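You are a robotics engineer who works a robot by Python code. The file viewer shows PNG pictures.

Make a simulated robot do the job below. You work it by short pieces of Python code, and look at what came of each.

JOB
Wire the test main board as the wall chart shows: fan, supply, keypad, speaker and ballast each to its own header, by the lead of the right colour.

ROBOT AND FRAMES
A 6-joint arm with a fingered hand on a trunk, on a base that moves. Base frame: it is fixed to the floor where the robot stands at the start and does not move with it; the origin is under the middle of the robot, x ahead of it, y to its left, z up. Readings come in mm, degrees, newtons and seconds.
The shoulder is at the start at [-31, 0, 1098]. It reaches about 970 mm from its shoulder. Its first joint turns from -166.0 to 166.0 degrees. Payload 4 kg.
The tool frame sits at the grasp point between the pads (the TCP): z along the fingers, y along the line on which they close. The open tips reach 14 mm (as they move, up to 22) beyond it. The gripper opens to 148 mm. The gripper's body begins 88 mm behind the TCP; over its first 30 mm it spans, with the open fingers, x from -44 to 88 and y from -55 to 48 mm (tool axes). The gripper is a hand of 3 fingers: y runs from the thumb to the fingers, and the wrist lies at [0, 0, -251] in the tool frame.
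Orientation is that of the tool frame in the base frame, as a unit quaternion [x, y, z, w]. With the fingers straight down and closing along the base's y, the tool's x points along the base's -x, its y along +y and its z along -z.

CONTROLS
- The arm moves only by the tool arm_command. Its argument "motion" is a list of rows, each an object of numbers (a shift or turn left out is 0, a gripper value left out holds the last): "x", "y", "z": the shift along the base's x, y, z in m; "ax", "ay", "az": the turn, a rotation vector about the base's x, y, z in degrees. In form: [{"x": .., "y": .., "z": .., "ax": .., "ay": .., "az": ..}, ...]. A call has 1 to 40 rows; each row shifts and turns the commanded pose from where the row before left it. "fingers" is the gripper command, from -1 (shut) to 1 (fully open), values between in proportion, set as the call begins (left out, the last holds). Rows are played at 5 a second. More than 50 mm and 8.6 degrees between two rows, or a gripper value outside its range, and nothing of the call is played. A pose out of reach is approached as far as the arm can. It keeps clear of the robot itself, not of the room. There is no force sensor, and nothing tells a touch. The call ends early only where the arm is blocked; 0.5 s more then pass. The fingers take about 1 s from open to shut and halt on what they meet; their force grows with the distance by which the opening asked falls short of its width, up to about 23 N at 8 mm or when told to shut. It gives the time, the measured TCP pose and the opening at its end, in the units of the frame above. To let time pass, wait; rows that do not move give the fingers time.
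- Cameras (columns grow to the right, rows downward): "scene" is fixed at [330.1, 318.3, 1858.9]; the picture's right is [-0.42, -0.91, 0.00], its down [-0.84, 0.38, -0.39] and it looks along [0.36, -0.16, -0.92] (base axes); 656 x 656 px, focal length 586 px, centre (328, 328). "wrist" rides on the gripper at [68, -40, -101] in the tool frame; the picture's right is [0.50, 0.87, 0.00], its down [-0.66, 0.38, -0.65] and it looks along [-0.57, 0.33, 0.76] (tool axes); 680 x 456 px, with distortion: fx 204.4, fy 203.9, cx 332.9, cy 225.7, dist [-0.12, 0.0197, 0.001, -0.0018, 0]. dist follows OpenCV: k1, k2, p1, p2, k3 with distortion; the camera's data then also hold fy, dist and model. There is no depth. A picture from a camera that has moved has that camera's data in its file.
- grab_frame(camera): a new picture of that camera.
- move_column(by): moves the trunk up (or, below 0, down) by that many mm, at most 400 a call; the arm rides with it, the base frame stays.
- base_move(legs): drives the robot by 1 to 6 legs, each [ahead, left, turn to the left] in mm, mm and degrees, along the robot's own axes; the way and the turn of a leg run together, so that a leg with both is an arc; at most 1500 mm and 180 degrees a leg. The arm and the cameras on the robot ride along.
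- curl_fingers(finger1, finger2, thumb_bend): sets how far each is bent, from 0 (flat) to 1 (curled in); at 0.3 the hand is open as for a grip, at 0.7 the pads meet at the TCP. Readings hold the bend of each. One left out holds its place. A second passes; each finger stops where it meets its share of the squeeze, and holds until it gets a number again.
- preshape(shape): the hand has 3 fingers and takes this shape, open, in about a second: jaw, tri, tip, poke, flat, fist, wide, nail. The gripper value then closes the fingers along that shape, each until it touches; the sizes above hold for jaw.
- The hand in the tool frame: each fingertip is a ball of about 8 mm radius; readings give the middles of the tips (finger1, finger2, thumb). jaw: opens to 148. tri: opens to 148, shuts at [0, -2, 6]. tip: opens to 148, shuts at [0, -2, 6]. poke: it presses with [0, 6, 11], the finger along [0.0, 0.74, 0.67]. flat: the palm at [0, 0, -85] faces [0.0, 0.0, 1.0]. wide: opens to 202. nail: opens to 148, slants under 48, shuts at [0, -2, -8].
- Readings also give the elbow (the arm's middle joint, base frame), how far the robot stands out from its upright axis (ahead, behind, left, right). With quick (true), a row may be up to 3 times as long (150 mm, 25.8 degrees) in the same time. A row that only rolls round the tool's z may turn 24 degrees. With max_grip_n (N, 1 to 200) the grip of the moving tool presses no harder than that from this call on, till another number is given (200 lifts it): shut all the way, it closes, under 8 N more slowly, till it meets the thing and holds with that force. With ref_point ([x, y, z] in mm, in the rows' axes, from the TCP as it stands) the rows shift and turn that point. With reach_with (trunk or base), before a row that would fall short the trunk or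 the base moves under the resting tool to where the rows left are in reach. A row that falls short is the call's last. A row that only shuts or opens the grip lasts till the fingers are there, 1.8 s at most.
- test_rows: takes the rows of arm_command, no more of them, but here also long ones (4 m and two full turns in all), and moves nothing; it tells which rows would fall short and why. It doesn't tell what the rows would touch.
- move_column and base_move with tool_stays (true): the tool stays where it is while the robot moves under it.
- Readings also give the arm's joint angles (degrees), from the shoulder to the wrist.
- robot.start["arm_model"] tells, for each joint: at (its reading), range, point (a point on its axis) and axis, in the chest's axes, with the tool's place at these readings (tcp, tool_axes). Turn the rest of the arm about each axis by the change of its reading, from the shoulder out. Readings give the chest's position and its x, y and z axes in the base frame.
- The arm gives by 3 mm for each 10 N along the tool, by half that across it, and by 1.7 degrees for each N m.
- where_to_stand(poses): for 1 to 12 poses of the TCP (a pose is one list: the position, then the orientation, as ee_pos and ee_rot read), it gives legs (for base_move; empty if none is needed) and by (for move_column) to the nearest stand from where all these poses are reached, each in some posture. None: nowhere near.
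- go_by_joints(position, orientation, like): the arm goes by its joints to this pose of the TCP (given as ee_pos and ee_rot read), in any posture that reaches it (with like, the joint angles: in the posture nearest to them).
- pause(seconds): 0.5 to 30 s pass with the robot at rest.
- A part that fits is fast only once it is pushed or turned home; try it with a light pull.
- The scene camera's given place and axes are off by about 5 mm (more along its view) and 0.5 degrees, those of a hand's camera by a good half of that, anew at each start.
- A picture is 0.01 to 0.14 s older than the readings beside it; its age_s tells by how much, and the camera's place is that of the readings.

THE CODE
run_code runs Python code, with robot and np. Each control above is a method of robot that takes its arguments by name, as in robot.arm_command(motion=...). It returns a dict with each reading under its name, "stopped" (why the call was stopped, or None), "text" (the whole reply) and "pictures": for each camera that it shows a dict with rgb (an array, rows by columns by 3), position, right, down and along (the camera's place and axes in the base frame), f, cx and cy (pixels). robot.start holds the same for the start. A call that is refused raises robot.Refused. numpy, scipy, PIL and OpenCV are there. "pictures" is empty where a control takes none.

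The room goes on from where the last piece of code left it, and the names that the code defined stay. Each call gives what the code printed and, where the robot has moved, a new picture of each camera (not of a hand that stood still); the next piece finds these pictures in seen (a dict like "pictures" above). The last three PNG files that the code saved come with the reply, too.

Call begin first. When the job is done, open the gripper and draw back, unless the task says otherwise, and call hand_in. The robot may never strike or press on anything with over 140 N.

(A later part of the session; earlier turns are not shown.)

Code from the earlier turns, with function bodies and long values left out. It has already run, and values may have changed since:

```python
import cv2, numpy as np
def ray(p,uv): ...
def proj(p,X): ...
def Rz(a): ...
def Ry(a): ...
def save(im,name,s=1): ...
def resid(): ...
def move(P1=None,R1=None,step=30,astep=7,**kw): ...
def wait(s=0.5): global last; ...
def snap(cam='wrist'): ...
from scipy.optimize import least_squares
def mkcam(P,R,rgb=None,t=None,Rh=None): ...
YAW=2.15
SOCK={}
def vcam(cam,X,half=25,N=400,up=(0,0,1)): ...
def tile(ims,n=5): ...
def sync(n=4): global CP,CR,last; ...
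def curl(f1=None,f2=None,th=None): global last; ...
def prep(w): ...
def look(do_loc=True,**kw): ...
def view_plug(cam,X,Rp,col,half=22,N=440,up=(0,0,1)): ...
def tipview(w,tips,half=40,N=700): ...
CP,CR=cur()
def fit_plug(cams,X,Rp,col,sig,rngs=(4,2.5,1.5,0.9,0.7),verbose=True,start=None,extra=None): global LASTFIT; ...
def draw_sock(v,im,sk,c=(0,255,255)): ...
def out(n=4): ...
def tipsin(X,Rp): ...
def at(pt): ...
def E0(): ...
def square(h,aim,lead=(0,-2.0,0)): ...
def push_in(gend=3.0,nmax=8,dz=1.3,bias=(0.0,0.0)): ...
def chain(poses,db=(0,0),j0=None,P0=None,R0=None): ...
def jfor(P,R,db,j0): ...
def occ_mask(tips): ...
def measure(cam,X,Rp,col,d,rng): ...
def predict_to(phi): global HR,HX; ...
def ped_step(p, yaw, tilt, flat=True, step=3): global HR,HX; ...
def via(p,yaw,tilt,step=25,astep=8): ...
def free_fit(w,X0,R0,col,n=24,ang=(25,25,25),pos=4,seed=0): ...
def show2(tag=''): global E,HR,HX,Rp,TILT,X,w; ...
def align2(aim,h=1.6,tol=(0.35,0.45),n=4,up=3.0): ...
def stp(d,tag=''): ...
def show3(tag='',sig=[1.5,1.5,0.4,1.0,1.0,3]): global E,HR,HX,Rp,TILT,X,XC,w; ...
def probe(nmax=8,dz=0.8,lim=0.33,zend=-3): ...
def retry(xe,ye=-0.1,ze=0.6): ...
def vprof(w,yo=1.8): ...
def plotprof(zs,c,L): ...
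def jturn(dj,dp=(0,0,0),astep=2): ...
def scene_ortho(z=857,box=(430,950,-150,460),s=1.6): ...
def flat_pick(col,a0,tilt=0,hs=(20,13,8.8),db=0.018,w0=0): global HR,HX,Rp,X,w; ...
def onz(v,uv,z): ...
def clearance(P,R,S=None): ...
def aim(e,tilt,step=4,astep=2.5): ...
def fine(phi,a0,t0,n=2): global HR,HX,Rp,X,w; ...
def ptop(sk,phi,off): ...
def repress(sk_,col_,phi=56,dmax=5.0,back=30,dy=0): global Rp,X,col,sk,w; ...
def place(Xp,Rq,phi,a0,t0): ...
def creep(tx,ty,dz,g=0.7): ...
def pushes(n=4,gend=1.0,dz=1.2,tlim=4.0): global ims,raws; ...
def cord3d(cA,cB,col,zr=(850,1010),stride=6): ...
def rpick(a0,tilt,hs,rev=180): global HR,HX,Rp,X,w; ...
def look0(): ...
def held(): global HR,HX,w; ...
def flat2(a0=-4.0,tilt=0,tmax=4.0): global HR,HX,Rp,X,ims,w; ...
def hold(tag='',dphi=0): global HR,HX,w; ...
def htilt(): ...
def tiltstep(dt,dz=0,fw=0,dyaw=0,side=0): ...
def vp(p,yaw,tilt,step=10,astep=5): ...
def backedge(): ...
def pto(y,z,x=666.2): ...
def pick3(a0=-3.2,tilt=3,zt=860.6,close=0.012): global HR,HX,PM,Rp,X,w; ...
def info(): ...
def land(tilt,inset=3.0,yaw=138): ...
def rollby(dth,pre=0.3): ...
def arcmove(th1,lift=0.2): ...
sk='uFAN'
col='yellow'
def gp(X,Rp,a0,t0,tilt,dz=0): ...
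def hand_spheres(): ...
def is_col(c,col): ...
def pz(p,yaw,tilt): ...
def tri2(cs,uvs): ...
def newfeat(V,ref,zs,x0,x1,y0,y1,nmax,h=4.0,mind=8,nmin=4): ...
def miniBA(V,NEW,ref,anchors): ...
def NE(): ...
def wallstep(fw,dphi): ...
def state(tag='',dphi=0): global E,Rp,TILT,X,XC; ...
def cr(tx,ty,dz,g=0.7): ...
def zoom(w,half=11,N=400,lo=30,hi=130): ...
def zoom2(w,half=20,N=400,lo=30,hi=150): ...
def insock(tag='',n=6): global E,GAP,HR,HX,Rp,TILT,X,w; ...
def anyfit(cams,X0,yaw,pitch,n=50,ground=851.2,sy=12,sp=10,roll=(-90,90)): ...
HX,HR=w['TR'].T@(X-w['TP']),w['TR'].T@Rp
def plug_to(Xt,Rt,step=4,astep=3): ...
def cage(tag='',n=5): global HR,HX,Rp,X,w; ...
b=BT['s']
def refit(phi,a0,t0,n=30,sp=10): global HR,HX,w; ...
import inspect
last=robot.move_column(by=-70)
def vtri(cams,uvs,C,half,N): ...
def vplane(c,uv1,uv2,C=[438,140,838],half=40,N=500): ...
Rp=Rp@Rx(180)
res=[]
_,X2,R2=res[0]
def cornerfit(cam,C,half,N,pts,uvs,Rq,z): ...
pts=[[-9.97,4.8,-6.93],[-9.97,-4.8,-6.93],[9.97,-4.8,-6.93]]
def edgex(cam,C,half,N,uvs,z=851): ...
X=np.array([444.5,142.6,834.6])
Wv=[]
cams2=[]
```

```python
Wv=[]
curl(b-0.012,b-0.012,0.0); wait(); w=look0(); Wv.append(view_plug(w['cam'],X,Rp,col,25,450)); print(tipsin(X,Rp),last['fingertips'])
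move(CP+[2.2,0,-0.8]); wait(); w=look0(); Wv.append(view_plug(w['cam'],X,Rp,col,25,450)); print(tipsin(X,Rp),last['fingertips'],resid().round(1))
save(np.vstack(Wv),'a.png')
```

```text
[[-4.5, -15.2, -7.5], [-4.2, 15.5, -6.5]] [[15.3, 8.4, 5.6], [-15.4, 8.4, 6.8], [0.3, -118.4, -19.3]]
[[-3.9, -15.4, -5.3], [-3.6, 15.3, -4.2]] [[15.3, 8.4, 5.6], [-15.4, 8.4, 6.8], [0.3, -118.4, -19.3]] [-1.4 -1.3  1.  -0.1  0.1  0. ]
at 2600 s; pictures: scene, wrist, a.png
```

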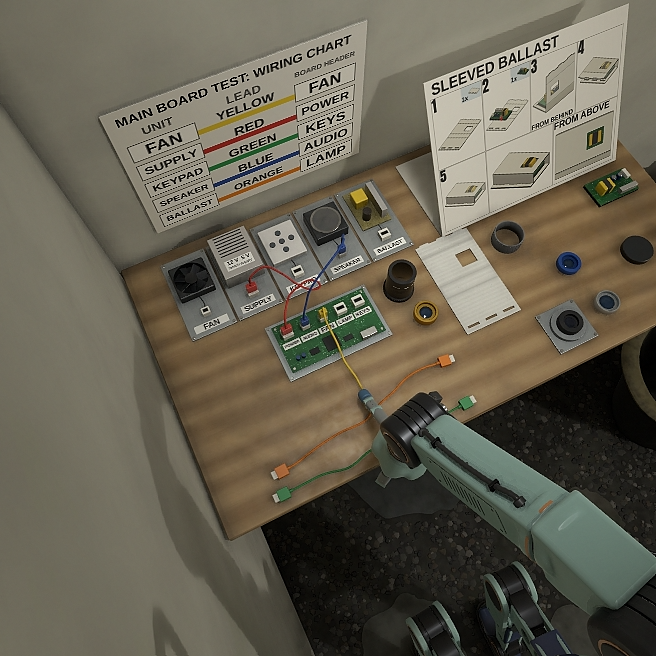

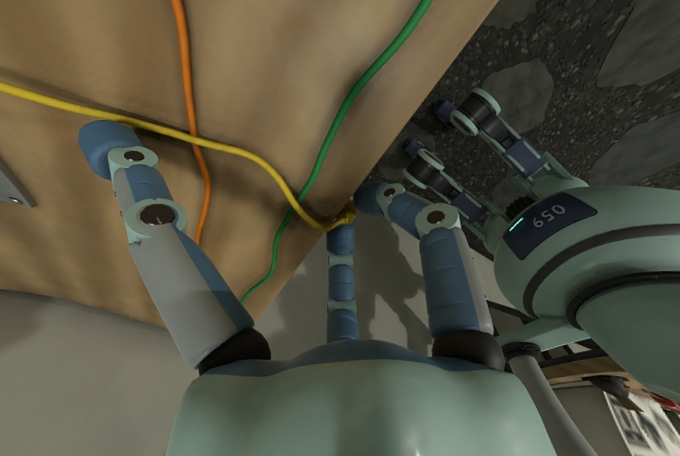

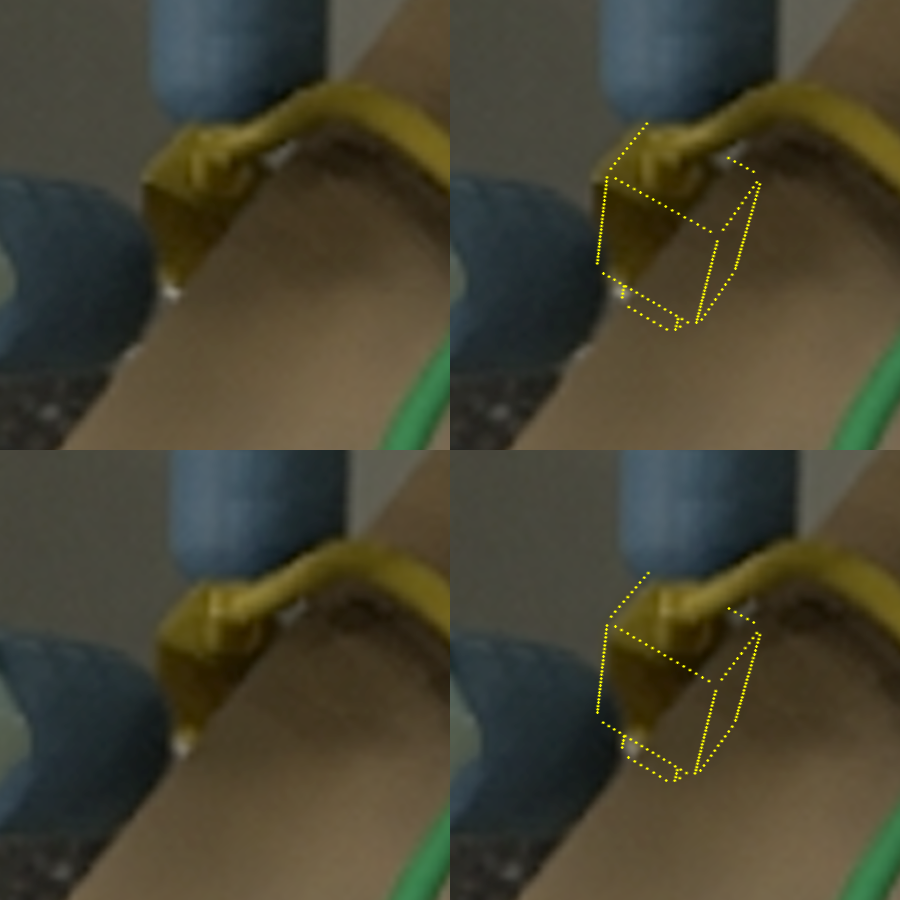

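```python
Wv=[]
move(CP+[1.3,-0.6,0.4]); curl(b-0.005,b-0.005,0.0); wait(); w=look0(); Wv.append(view_plug(w['cam'],X,Rp,col,25,450)); print(tipsin(X,Rp),last['fingertips'],resid().round(1))
curl(b+0.028,b+0.028,0.0); wait(); w=look0(); Wv.append(view_plug(w['cam'],X,Rp,col,25,450)); print(tipsin(X,Rp),last['fingertips'],last['bend'],resid().round(1))
save(np.vstack(Wv),'a.png')
```

```text
[[-4.3, -13.3, -3.6], [-4.2, 11.7, -2.2]] [[12.5, 8.1, 5.9], [-12.5, 7.5, 6.8], [0.1, -111.9, -13.8]] [-2.4 -2.   0.5 -0.   0.1  0. ]
[[-3.3, -11.7, -0.0], [-4.0, 9.5, 0.5]] [[10.9, 4.7, 7.4], [-10.4, 4.8, 7.3], [0.3, -110.7, -12.9]] [0.67, 0.68, 0.31] [-2.3 -1.   0.  -0.1  0.3 -0.1]
at 2604 s; pictures: scene, wrist, a.png
```

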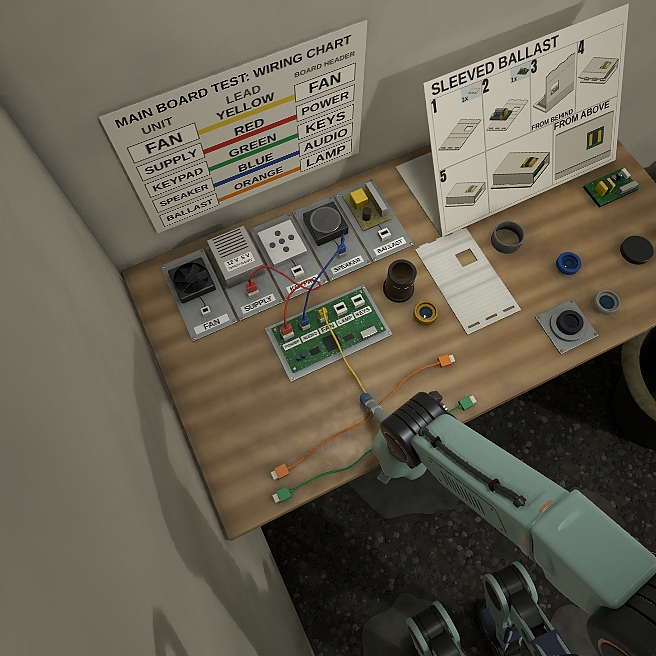

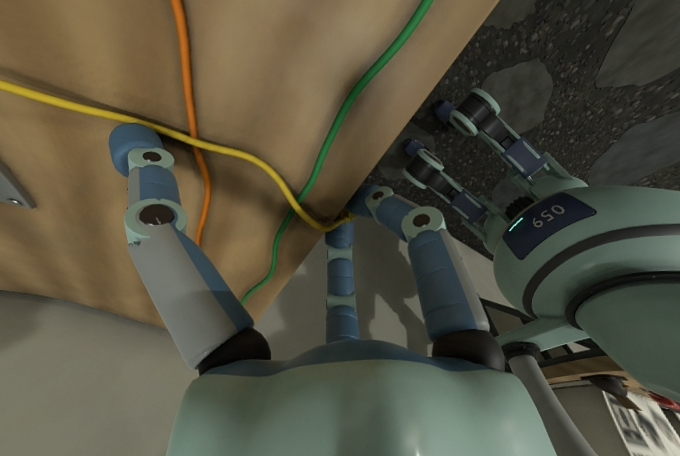

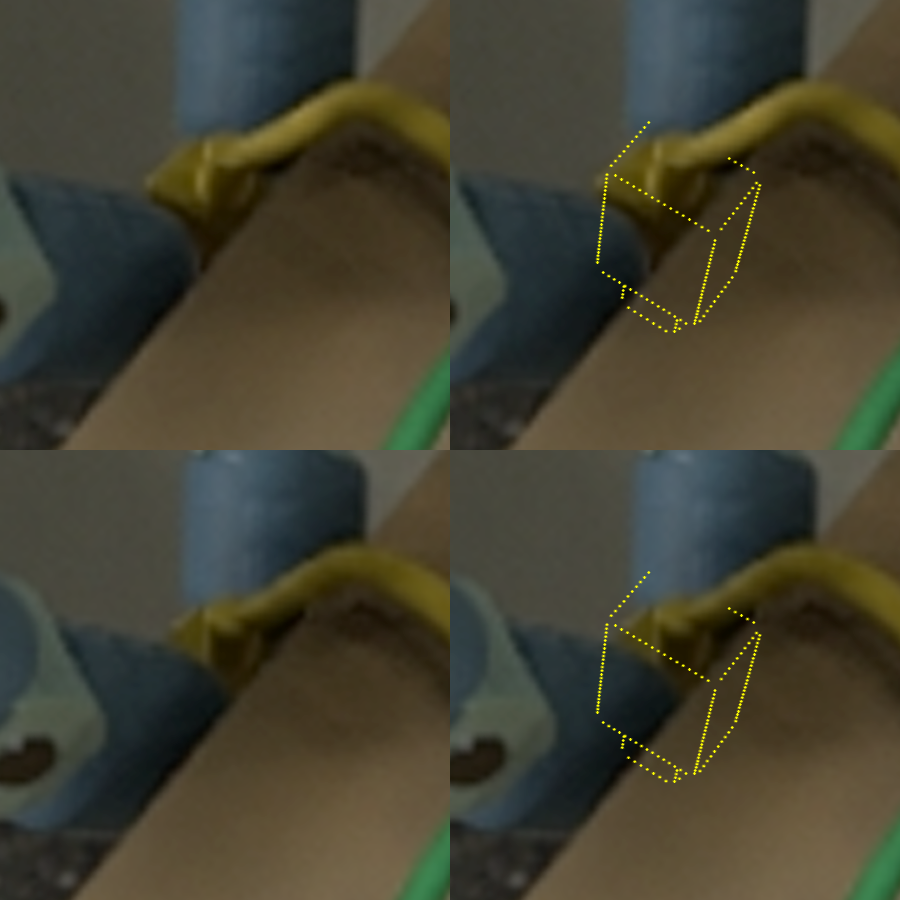

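```python
ims=[];raws=[]
move(CP+[-4,0,2],step=2); move(CP+[0,0,32],step=4); move(CP+[8,0,12],step=4); wait()
TY=8.2; refit(96,-4,0,n=20,sp=6); print(last['fingertips'],last['bend'])
```

```text
52 phi 91.0 [[-5.8, -10.1, -1.3], [-7.3, 10.2, -2.1]] [-1.   -0.03  0.07]
52 phi 91.0 [[-5.8, -10.1, -1.4], [-7.4, 10.2, -2.0]] [-1.   -0.02  0.07]
52 phi 91.0 [[-5.8, -10.1, -1.3], [-7.3, 10.2, -2.2]] [-1.   -0.03  0.07]
52 phi 91.0 [[-5.6, -9.9, -1.4], [-7.1, 10.3, -2.1]] [-1.   -0.02  0.07]
[[10.4, 4.1, 7.2], [-9.9, 4.3, 7.0], [-0.3, -111.4, -13.4]] [0.68, 0.68, 0.3]
at 2609 s; pictures: scene, wrist, a.png
```

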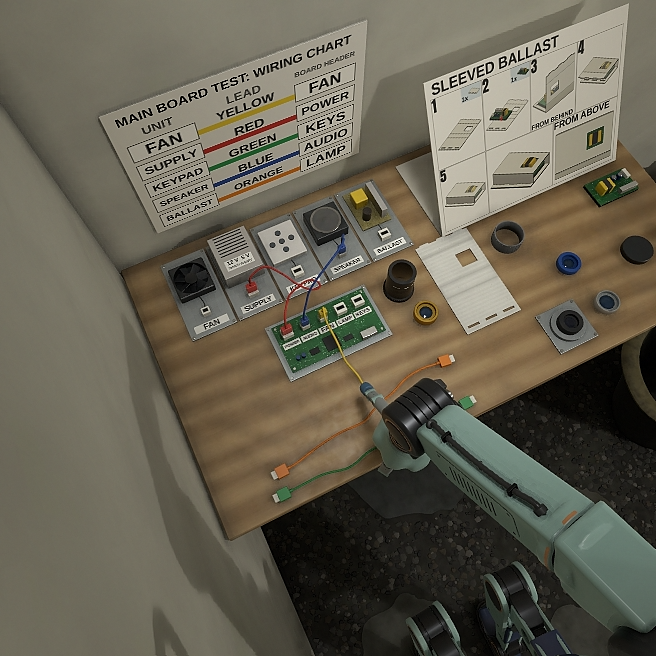

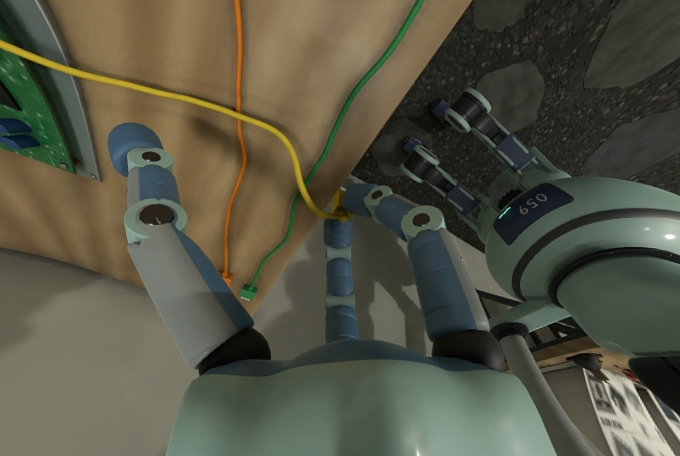

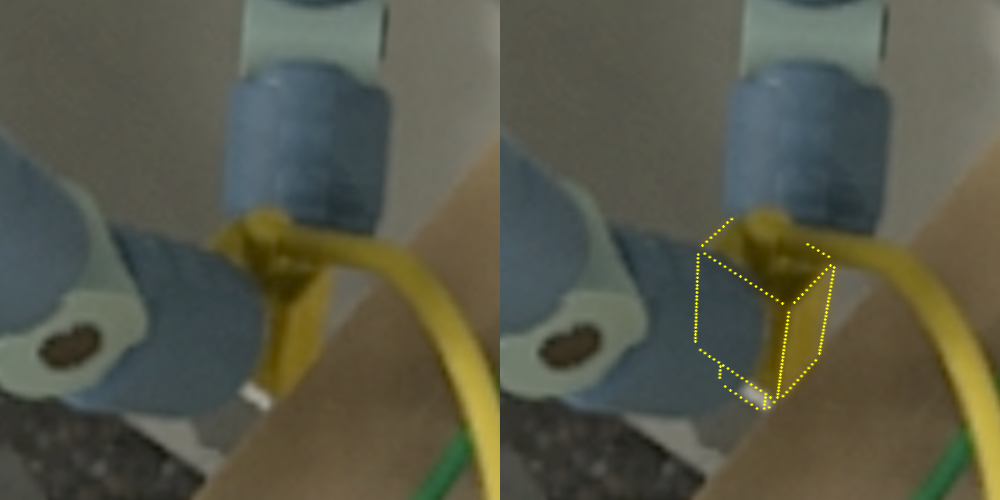

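```python
w=look0()
A=tipview(w,last['fingertips'][:2],25,600); B=tipview(w,[[11,7.5,6],[-11,7.5,6]],25,600)
save(np.hstack([A,B]),'a.png'); print(HX,HR.round(2))
```

```text
[ 0.91  2.53 13.46] [[ 0.07 -1.    0.02]
 [ 0.02 -0.02 -1.  ]
 [ 1.    0.07  0.02]]
at 2609 s; pictures: a.png
```

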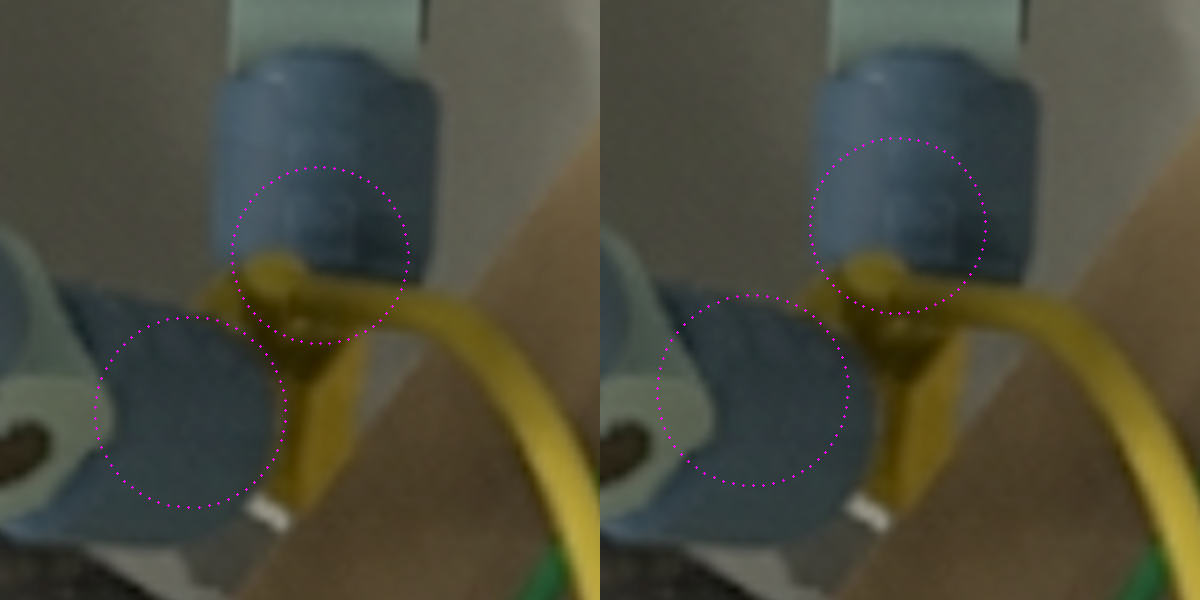

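```python
TY=4.2; PP=np.array([0.2,4.2,7.1]); print(last['chest position'],last['robot x, y, heading'])
way=[((480,190,915),360,0),((540,280,925),350,0),((600,315,930),335,0),((680,335,935),315,0),((760,342,930),290,0),((834,340,915),272,0),((834,333,884),272,0),((834,344,886),272,-18),((834,344,880),272,-22)]
for db in [(120,0),(200,0),(260,0)]:
    print(db); chain([(str(a),pz(*a)) for a in way],db=db)
```

```text
[-60.9, 47.2, 984.2] [1.1, 50.9, 0.7]
(120, 0)
((480, 190, 915), 360, 0) [ -21.    1.    0.  113.   -5.   56. -155.] e0.0 wall 195
((540, 280, 925), 350, 0) [ -29.   13.    0.   93.   -6.   63. -138.] e0.0 wall 108
((600, 315, 930), 335, 0) [ -29.   24.    0.   75.   -6.   71. -124.] e0.0 wall 77
((680, 335, 935), 315, 0) [ -27.   39.    0.   46.   -5.   84. -107.] e0.0 wall 61
((760, 342, 930), 290, 0) [-24.  57.   0.  12.  -5.  95. -86.] e24.5 wall 58
((834, 340, 915), 272, 0) [-22.  59.   0.  12.  -5.  84. -70.] e62.1 supply 46
((834, 333, 884), 272, 0) [-21.  61.   0.  12.  -4.  83. -71.] e56.2 supply 24
((834, 344, 886), 272, -18) [-16.  62.   0.  12.  14.  81. -75.] e43.0 supply 20
((834, 344, 880), 272, -22) [-15.  63.   0.  12.  19.  80. -77.] e39.2 supply 20
(200, 0)
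((480, 190, 915), 360, 0) [ -27.   -9.    0.  126.   -7.   53. -149.] e0.0 wall 195
((540, 280, 925), 350, 0) [ -35.    4.    0.  108.   -8.   59. -131.] e0.0 wall 108
((600, 315, 930), 335, 0) [ -34.   13.    0.   93.   -7.   64. -118.] e0.0 wall 77
((680, 335, 935), 315, 0) [ -31.   25.    0.   72.   -6.   72. -102.] e0.0 wall 61
((760, 342, 930), 290, 0) [-28.  40.   0.  46.  -5.  84. -82.] e0.0 wall 58
((834, 340, 915), 272, 0) [-24.  58.   0.  12.  -5.  95. -68.] e17.3 supply 46
((834, 333, 884), 272, 0) [-24.  60.   0.  12.  -5.  94. -69.] e10.8 supply 24
((834, 344, 886), 272, -18) [-18.  54.   0.  27.  14.  83. -75.] e0.0 supply 20
((834, 344, 880), 272, -22) [-17.  51.   0.  34.  18.  79. -78.] e0.0 supply 20
(260, 0)
((480, 190, 915), 360, 0) [ -33.  -17.    0.  134.   -8.   53. -142.] e0.0 wall 195
((540, 280, 925), 350, 0) [ -40.   -2.    0.  117.   -9.   57. -125.] e0.0 wall 108
((600, 315, 930), 335, 0) [ -38.    7.    0.  104.   -8.   61. -112.] e0.0 wall 77
((680, 335, 935), 315, 0) [-34.  17.   0.  86.  -7.  67. -97.] e0.0 wall 61
((760, 342, 930), 290, 0) [-30.  29.   0.  67.  -6.  74. -78.] e0.0 wall 58
((834, 340, 915), 272, 0) [-27.  43.   0.  43.  -5.  84. -64.] e0.0 supply 46
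((834, 333, 884), 272, 0) [-26.  42.   0.  49.  -5.  79. -65.] e0.0 supply 24
((834, 344, 886), 272, -18) [-20.  37.   0.  60.  14.  67. -77.] e0.0 supply 20
((834, 344, 880), 272, -22) [-18.  36.   0.  63.  19.  65. -81.] e0.0 supply 20
at 2609 s; pictures: none, as the robot has not moved
```

```python
ims=[];raws=[];Wv=[]
for a in [((470,175,910),360,0),((520,260,922),352,0),((560,300,928),345,0)]:
    vp(*a,step=12); wait(); hold(str(a)); Wv.append(w['rgb'])
out(3); save(tile(Wv,2),'b.png')
```

```text
((470, 175, 910), 360, 0) phi 90.8 pinch [-8.2  0.1 -1.9] inl 43 X [470.6 174.4 902.1] [-112.2   87.7 -111. ] d [-1.1 -0.1 -0.8] 2 [0.68, 0.68, 0.3]
((520, 260, 922), 352, 0) phi 91.4 pinch [-7.9 -0.  -1.7] inl 51 X [518.2 260.8 915.2] [-131.4   87.4 -120. ] d [-3.2  1.4 -0.1] 9 [0.68, 0.68, 0.21]
((560, 300, 928), 345, 0) phi 91.0 pinch [-8.  -0.1 -1.7] inl 54 X [561.9 298.1 921. ] [-125.4   87.  -107.9] d [-2.7  0.3 -0.2] 10 [0.68, 0.68, 0.21]
at 2615 s; pictures: scene, wrist, a.png, b.png
```

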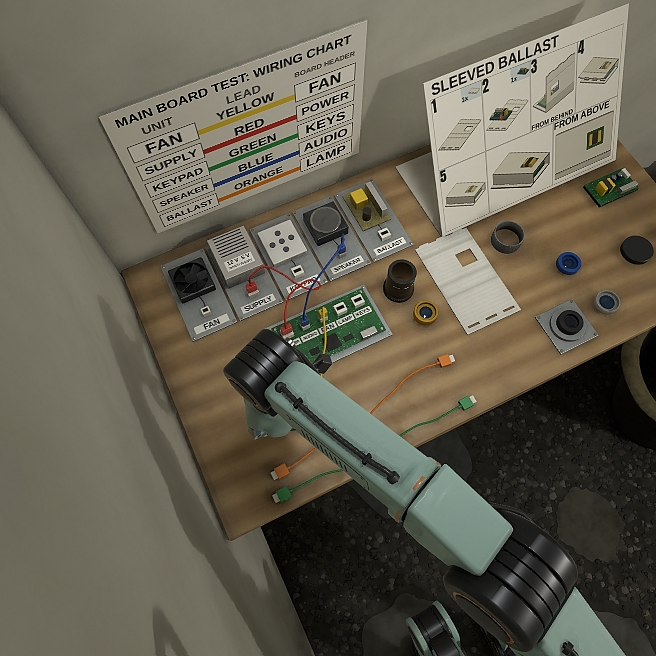

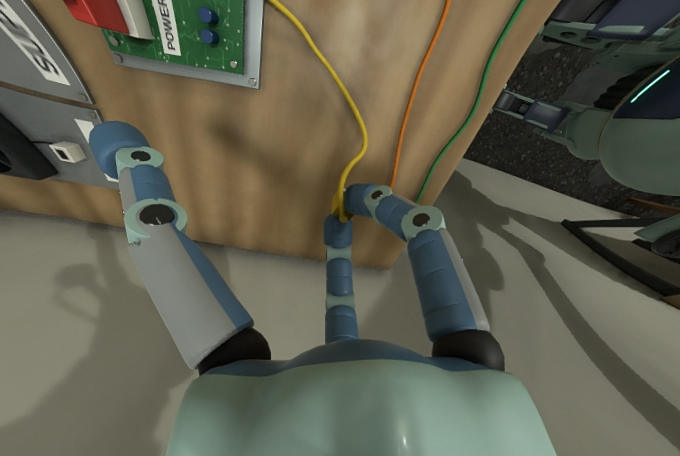

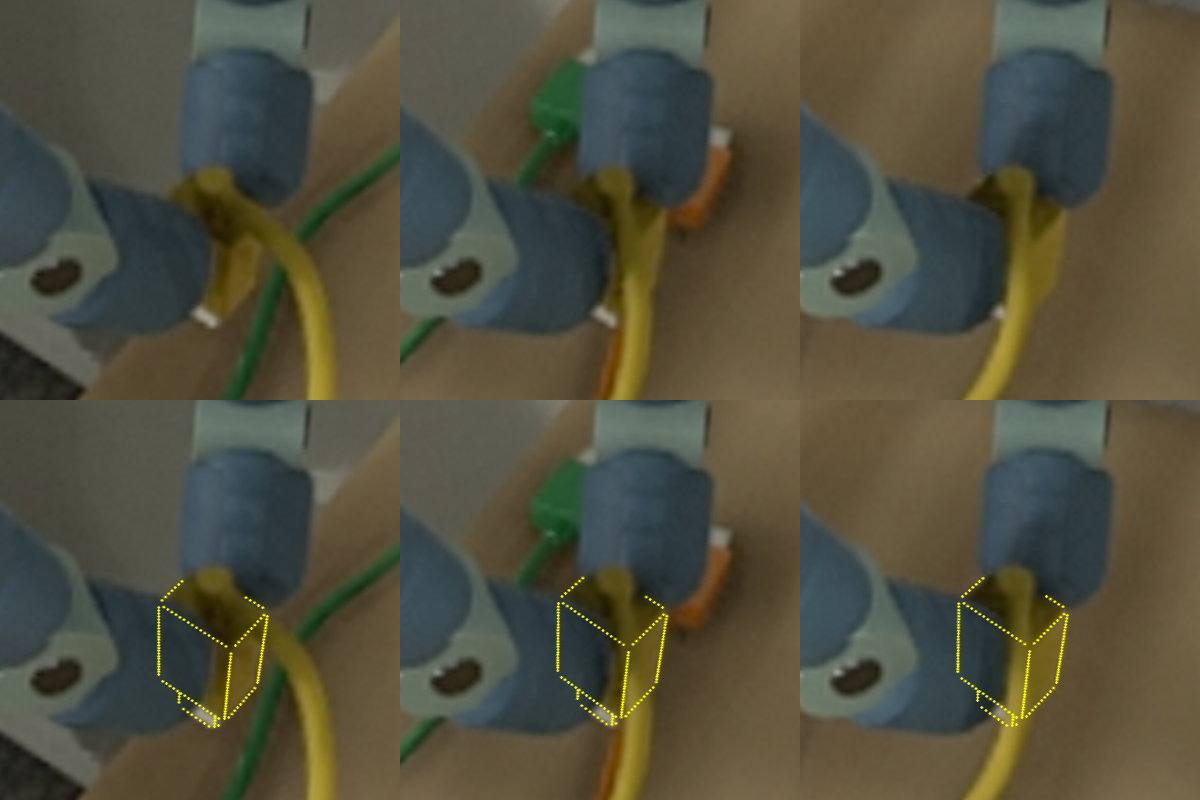

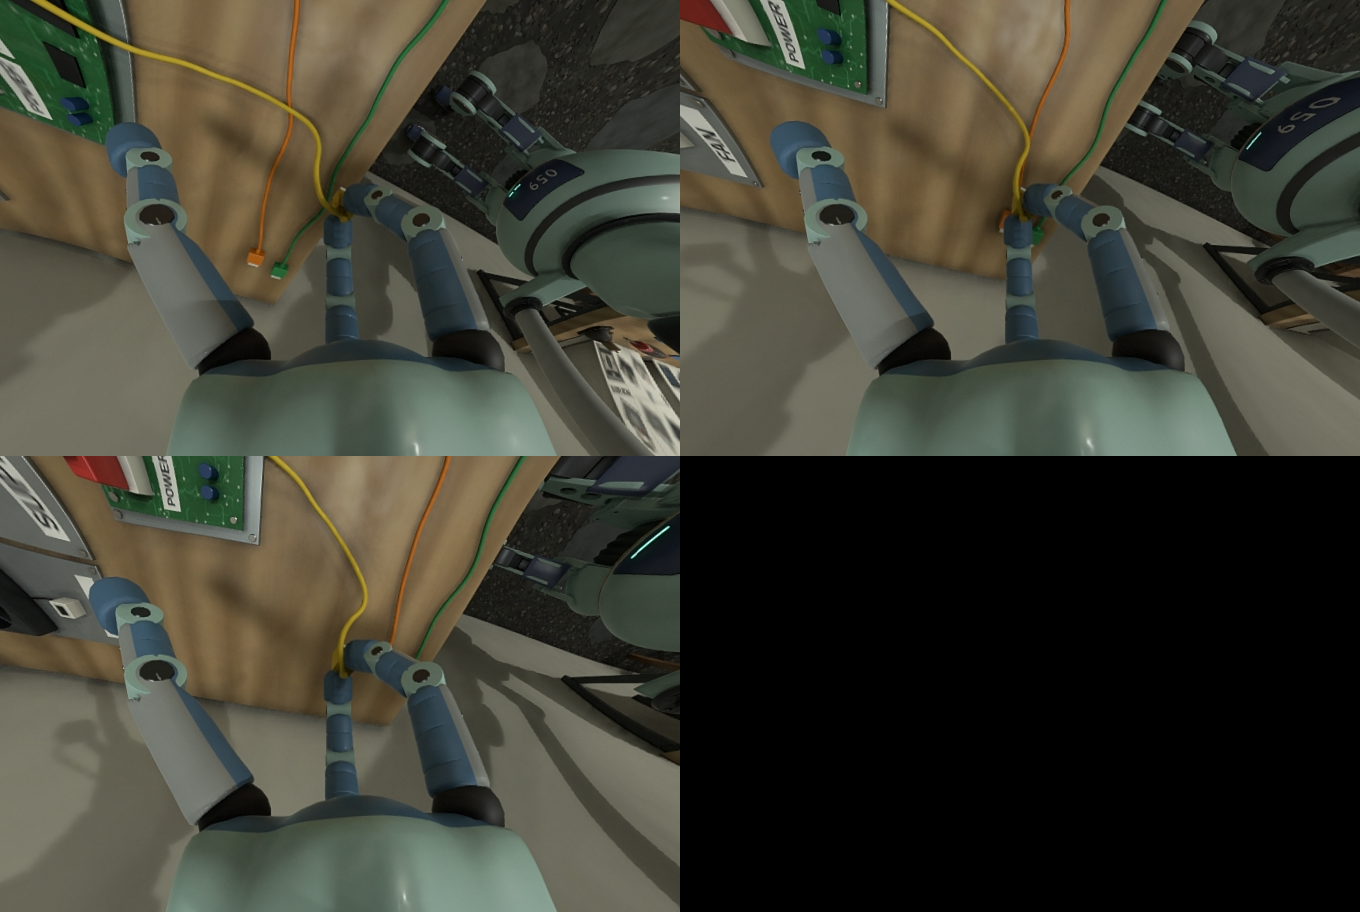

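```python
ims=[];raws=[]
HX0,HR0=HX.copy(),HR.copy()
curl(th=0.57); wait(); hold('thumb'); print(last['fingertips'])
vp((600,315,932),325,0,step=12)
last=robot.move_column(by=66,tool_stays=True); print(last['stopped'],last['chest position'])
last=robot.base_move(legs=[[268,-3,0]],tool_stays=True); print(last['robot x, y, heading'],last['stopped'],last['joint angles']); sync(2); DLAST=np.zeros(6); wait()
w=look(srch=6); hold('after'); out(2)
```

```text
thumb phi 90.1 pinch [-7.6 -0.3 -2. ] inl 44 X [562.2 297.3 921.7] [150.4  89.8 170.8] d [-2.8  0.3  0. ] 11 [0.67, 0.69, 0.56]
[[12.2, 4.5, 6.9], [-9.5, 3.8, 6.0], [-0.1, -51.1, 11.5]]
None [-63.5, 47.8, 1044.9]
[275.1, 55.9, 1.0] None [-37.1, 11.6, 0.0, 109.3, -7.9, 51.1, -102.7]
sync [602.2 316.2 936.8] [1.  0.1 0.6]
loc [-0.29  0.58  1.6  -0.19  0.14  0.07] inl 21 / 24 med 0.15
after phi 90.6 pinch [-7.5 -0.1 -2.1] inl 49 X [599.4 317.  925. ] [ 75.4  87.5 113.1] d [-0.3  0.6  1.6] 21 [0.67, 0.69, 0.56]
at 2629 s; pictures: scene, wrist, a.png
```

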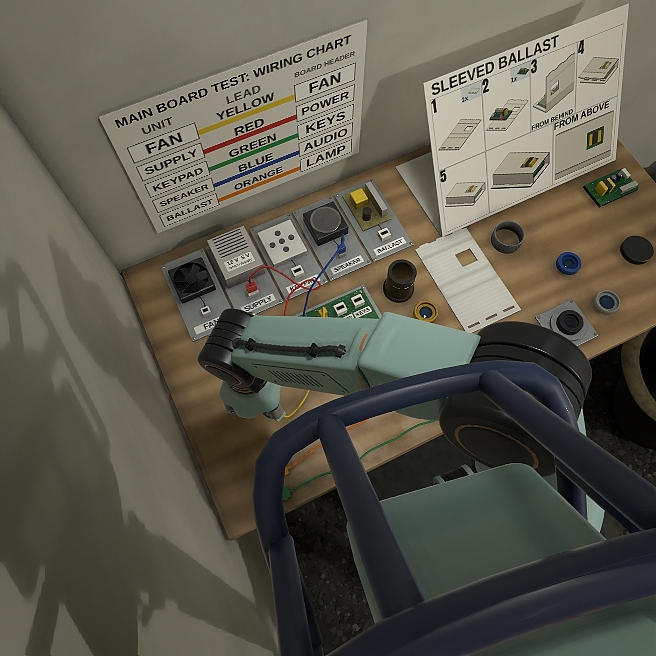

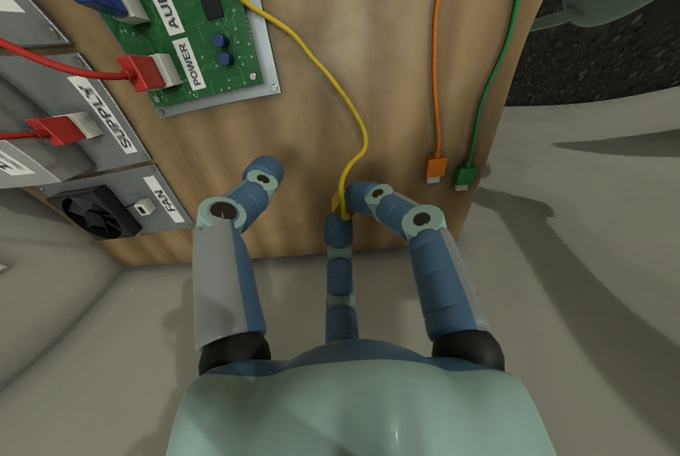

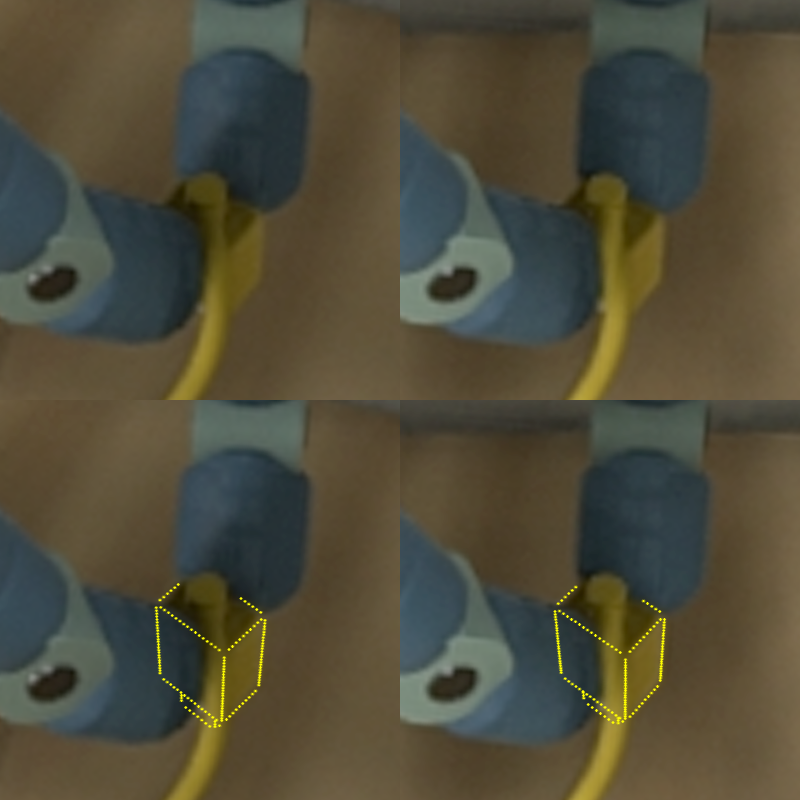

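```python
ims=[];raws=[];Wv=[]
for a in [((680,338,932),298,0),((760,345,925),278,-3),((822,343,908),272,-3)]:
    vp(*a,step=10,astep=4); wait(); hold(str(a)); Wv.append(w['rgb'])
out(3); save(tile(Wv,2),'b.png')
```

```text
((680, 338, 932), 298, 0) phi 90.1 pinch [-7.3 -0.1 -2.1] inl 56 X [678.7 336.7 925.5] [ 32.2  87.1 101. ] d [-1.5  1.7  1.1] 16 [0.67, 0.69, 0.56]
((760, 345, 925), 278, -3) phi 89.8 pinch [-7.9  0.1 -1.8] inl 52 X [761.1 343.6 918.6] [ 50.1  86.1 136.3] d [0.6 2.  1.5] 16 [0.67, 0.69, 0.56]
((822, 343, 908), 272, -3) phi 90.7 pinch [-7.8 -0.2 -2. ] inl 50 X [822.  341.1 900.3] [ 38.9  83.9 132.6] d [1.3 1.7 0.5] 20 [0.67, 0.69, 0.56]
at 2636 s; pictures: scene, wrist, a.png, b.png
```

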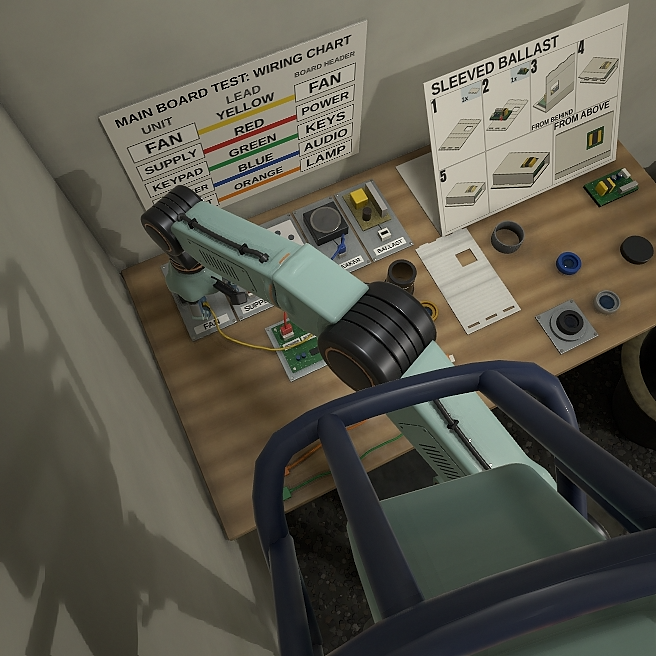

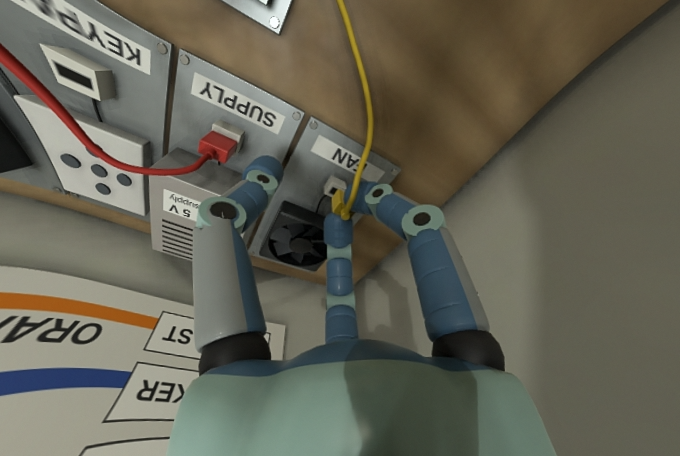

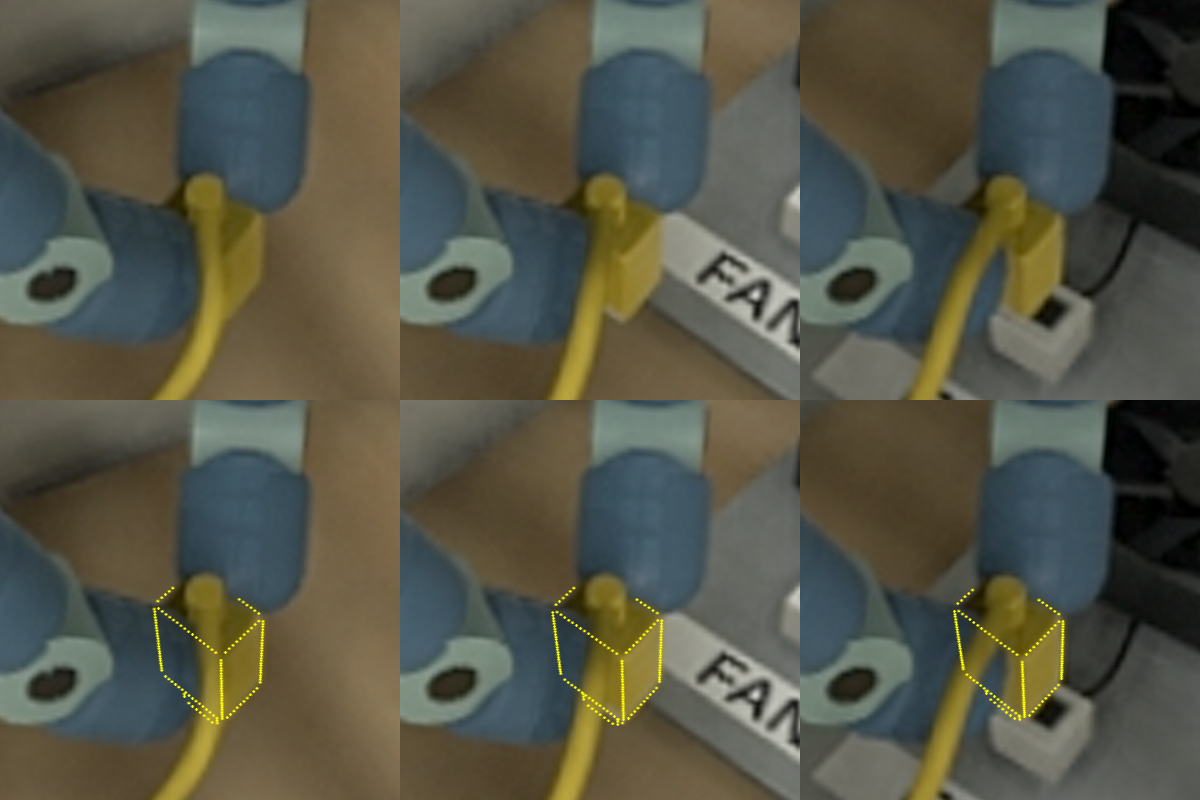

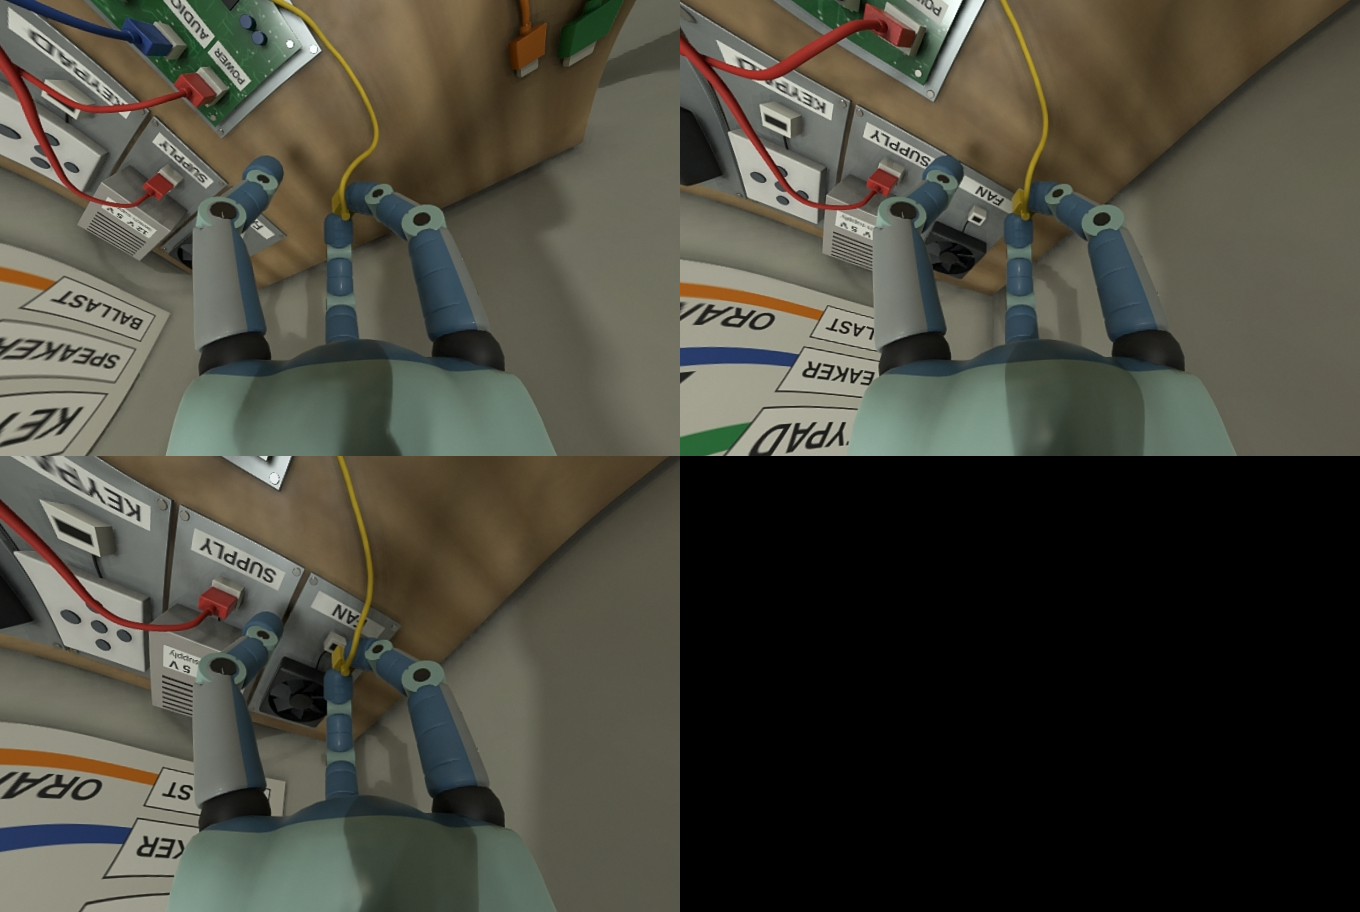

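```python
R_IN=Rz(YAW+270)@Ry(90); PP=np.array([0.8,4.2,6.6])
_hold_src=inspect.getsource(hold).replace('TY,5.9]','TY,TZ]'); TZ=6.6; exec(_hold_src)
ims=[];raws=[];Z=[]
state('s0')
aim((14,9,9),(0,0,0)); state('s1')
v=vcam(w['cam'],SOCK[sk],14,600); im=np.clip((v['rgb'].astype(float)-10)*255/140,0,255).astype(np.uint8); o=im.copy(); draw_sock(v,o,sk)
P4=np.array([[6.85,7.9,0],[6.85,-7.9,0],[-6.85,-7.9,0],[-6.85,7.9,0]])@Rz(YAW).T+SOCK[sk]; cv2.polylines(o,[(proj(v,P4)*4).round().astype(np.int32)],True,(255,0,0),1,cv2.LINE_AA,2)
save(np.hstack([im,o]),'b.png'); out(2)
```

```text
s0 phi 90.8 pinch [-7.  -0.3 -2. ] inl 51 X [822.  341.1 900.4] [ 39.1  83.9 133.2] d [1.3 1.7 0.5] 20 [0.67, 0.69, 0.56]
    E [-10.42  -1.77  17.03] ifrim [-1.58  5.27] tilt [ 4.1 -4.5 -6.2] tips [[-7.7, -10.8, -1.2], [-7.4, 10.5, -1.8]] wall 75
s1 phi 89.1 pinch [-7.   0.1 -1.9] inl 44 X [846.4 353.9 893.4] [-130.1   87.4  -42.6] d [0.7 1.9 1.3] 11 [0.67, 0.7, 0.56]
    E [12.38  8.43  9.98] ifrim [16.05 12.03] tilt [-2.   1.7  0.4] tips [[-7.2, -10.5, -1.2], [-7.7, 10.8, -1.6]] wall 44
at 2639 s; pictures: scene, wrist, b.png, a.png
```

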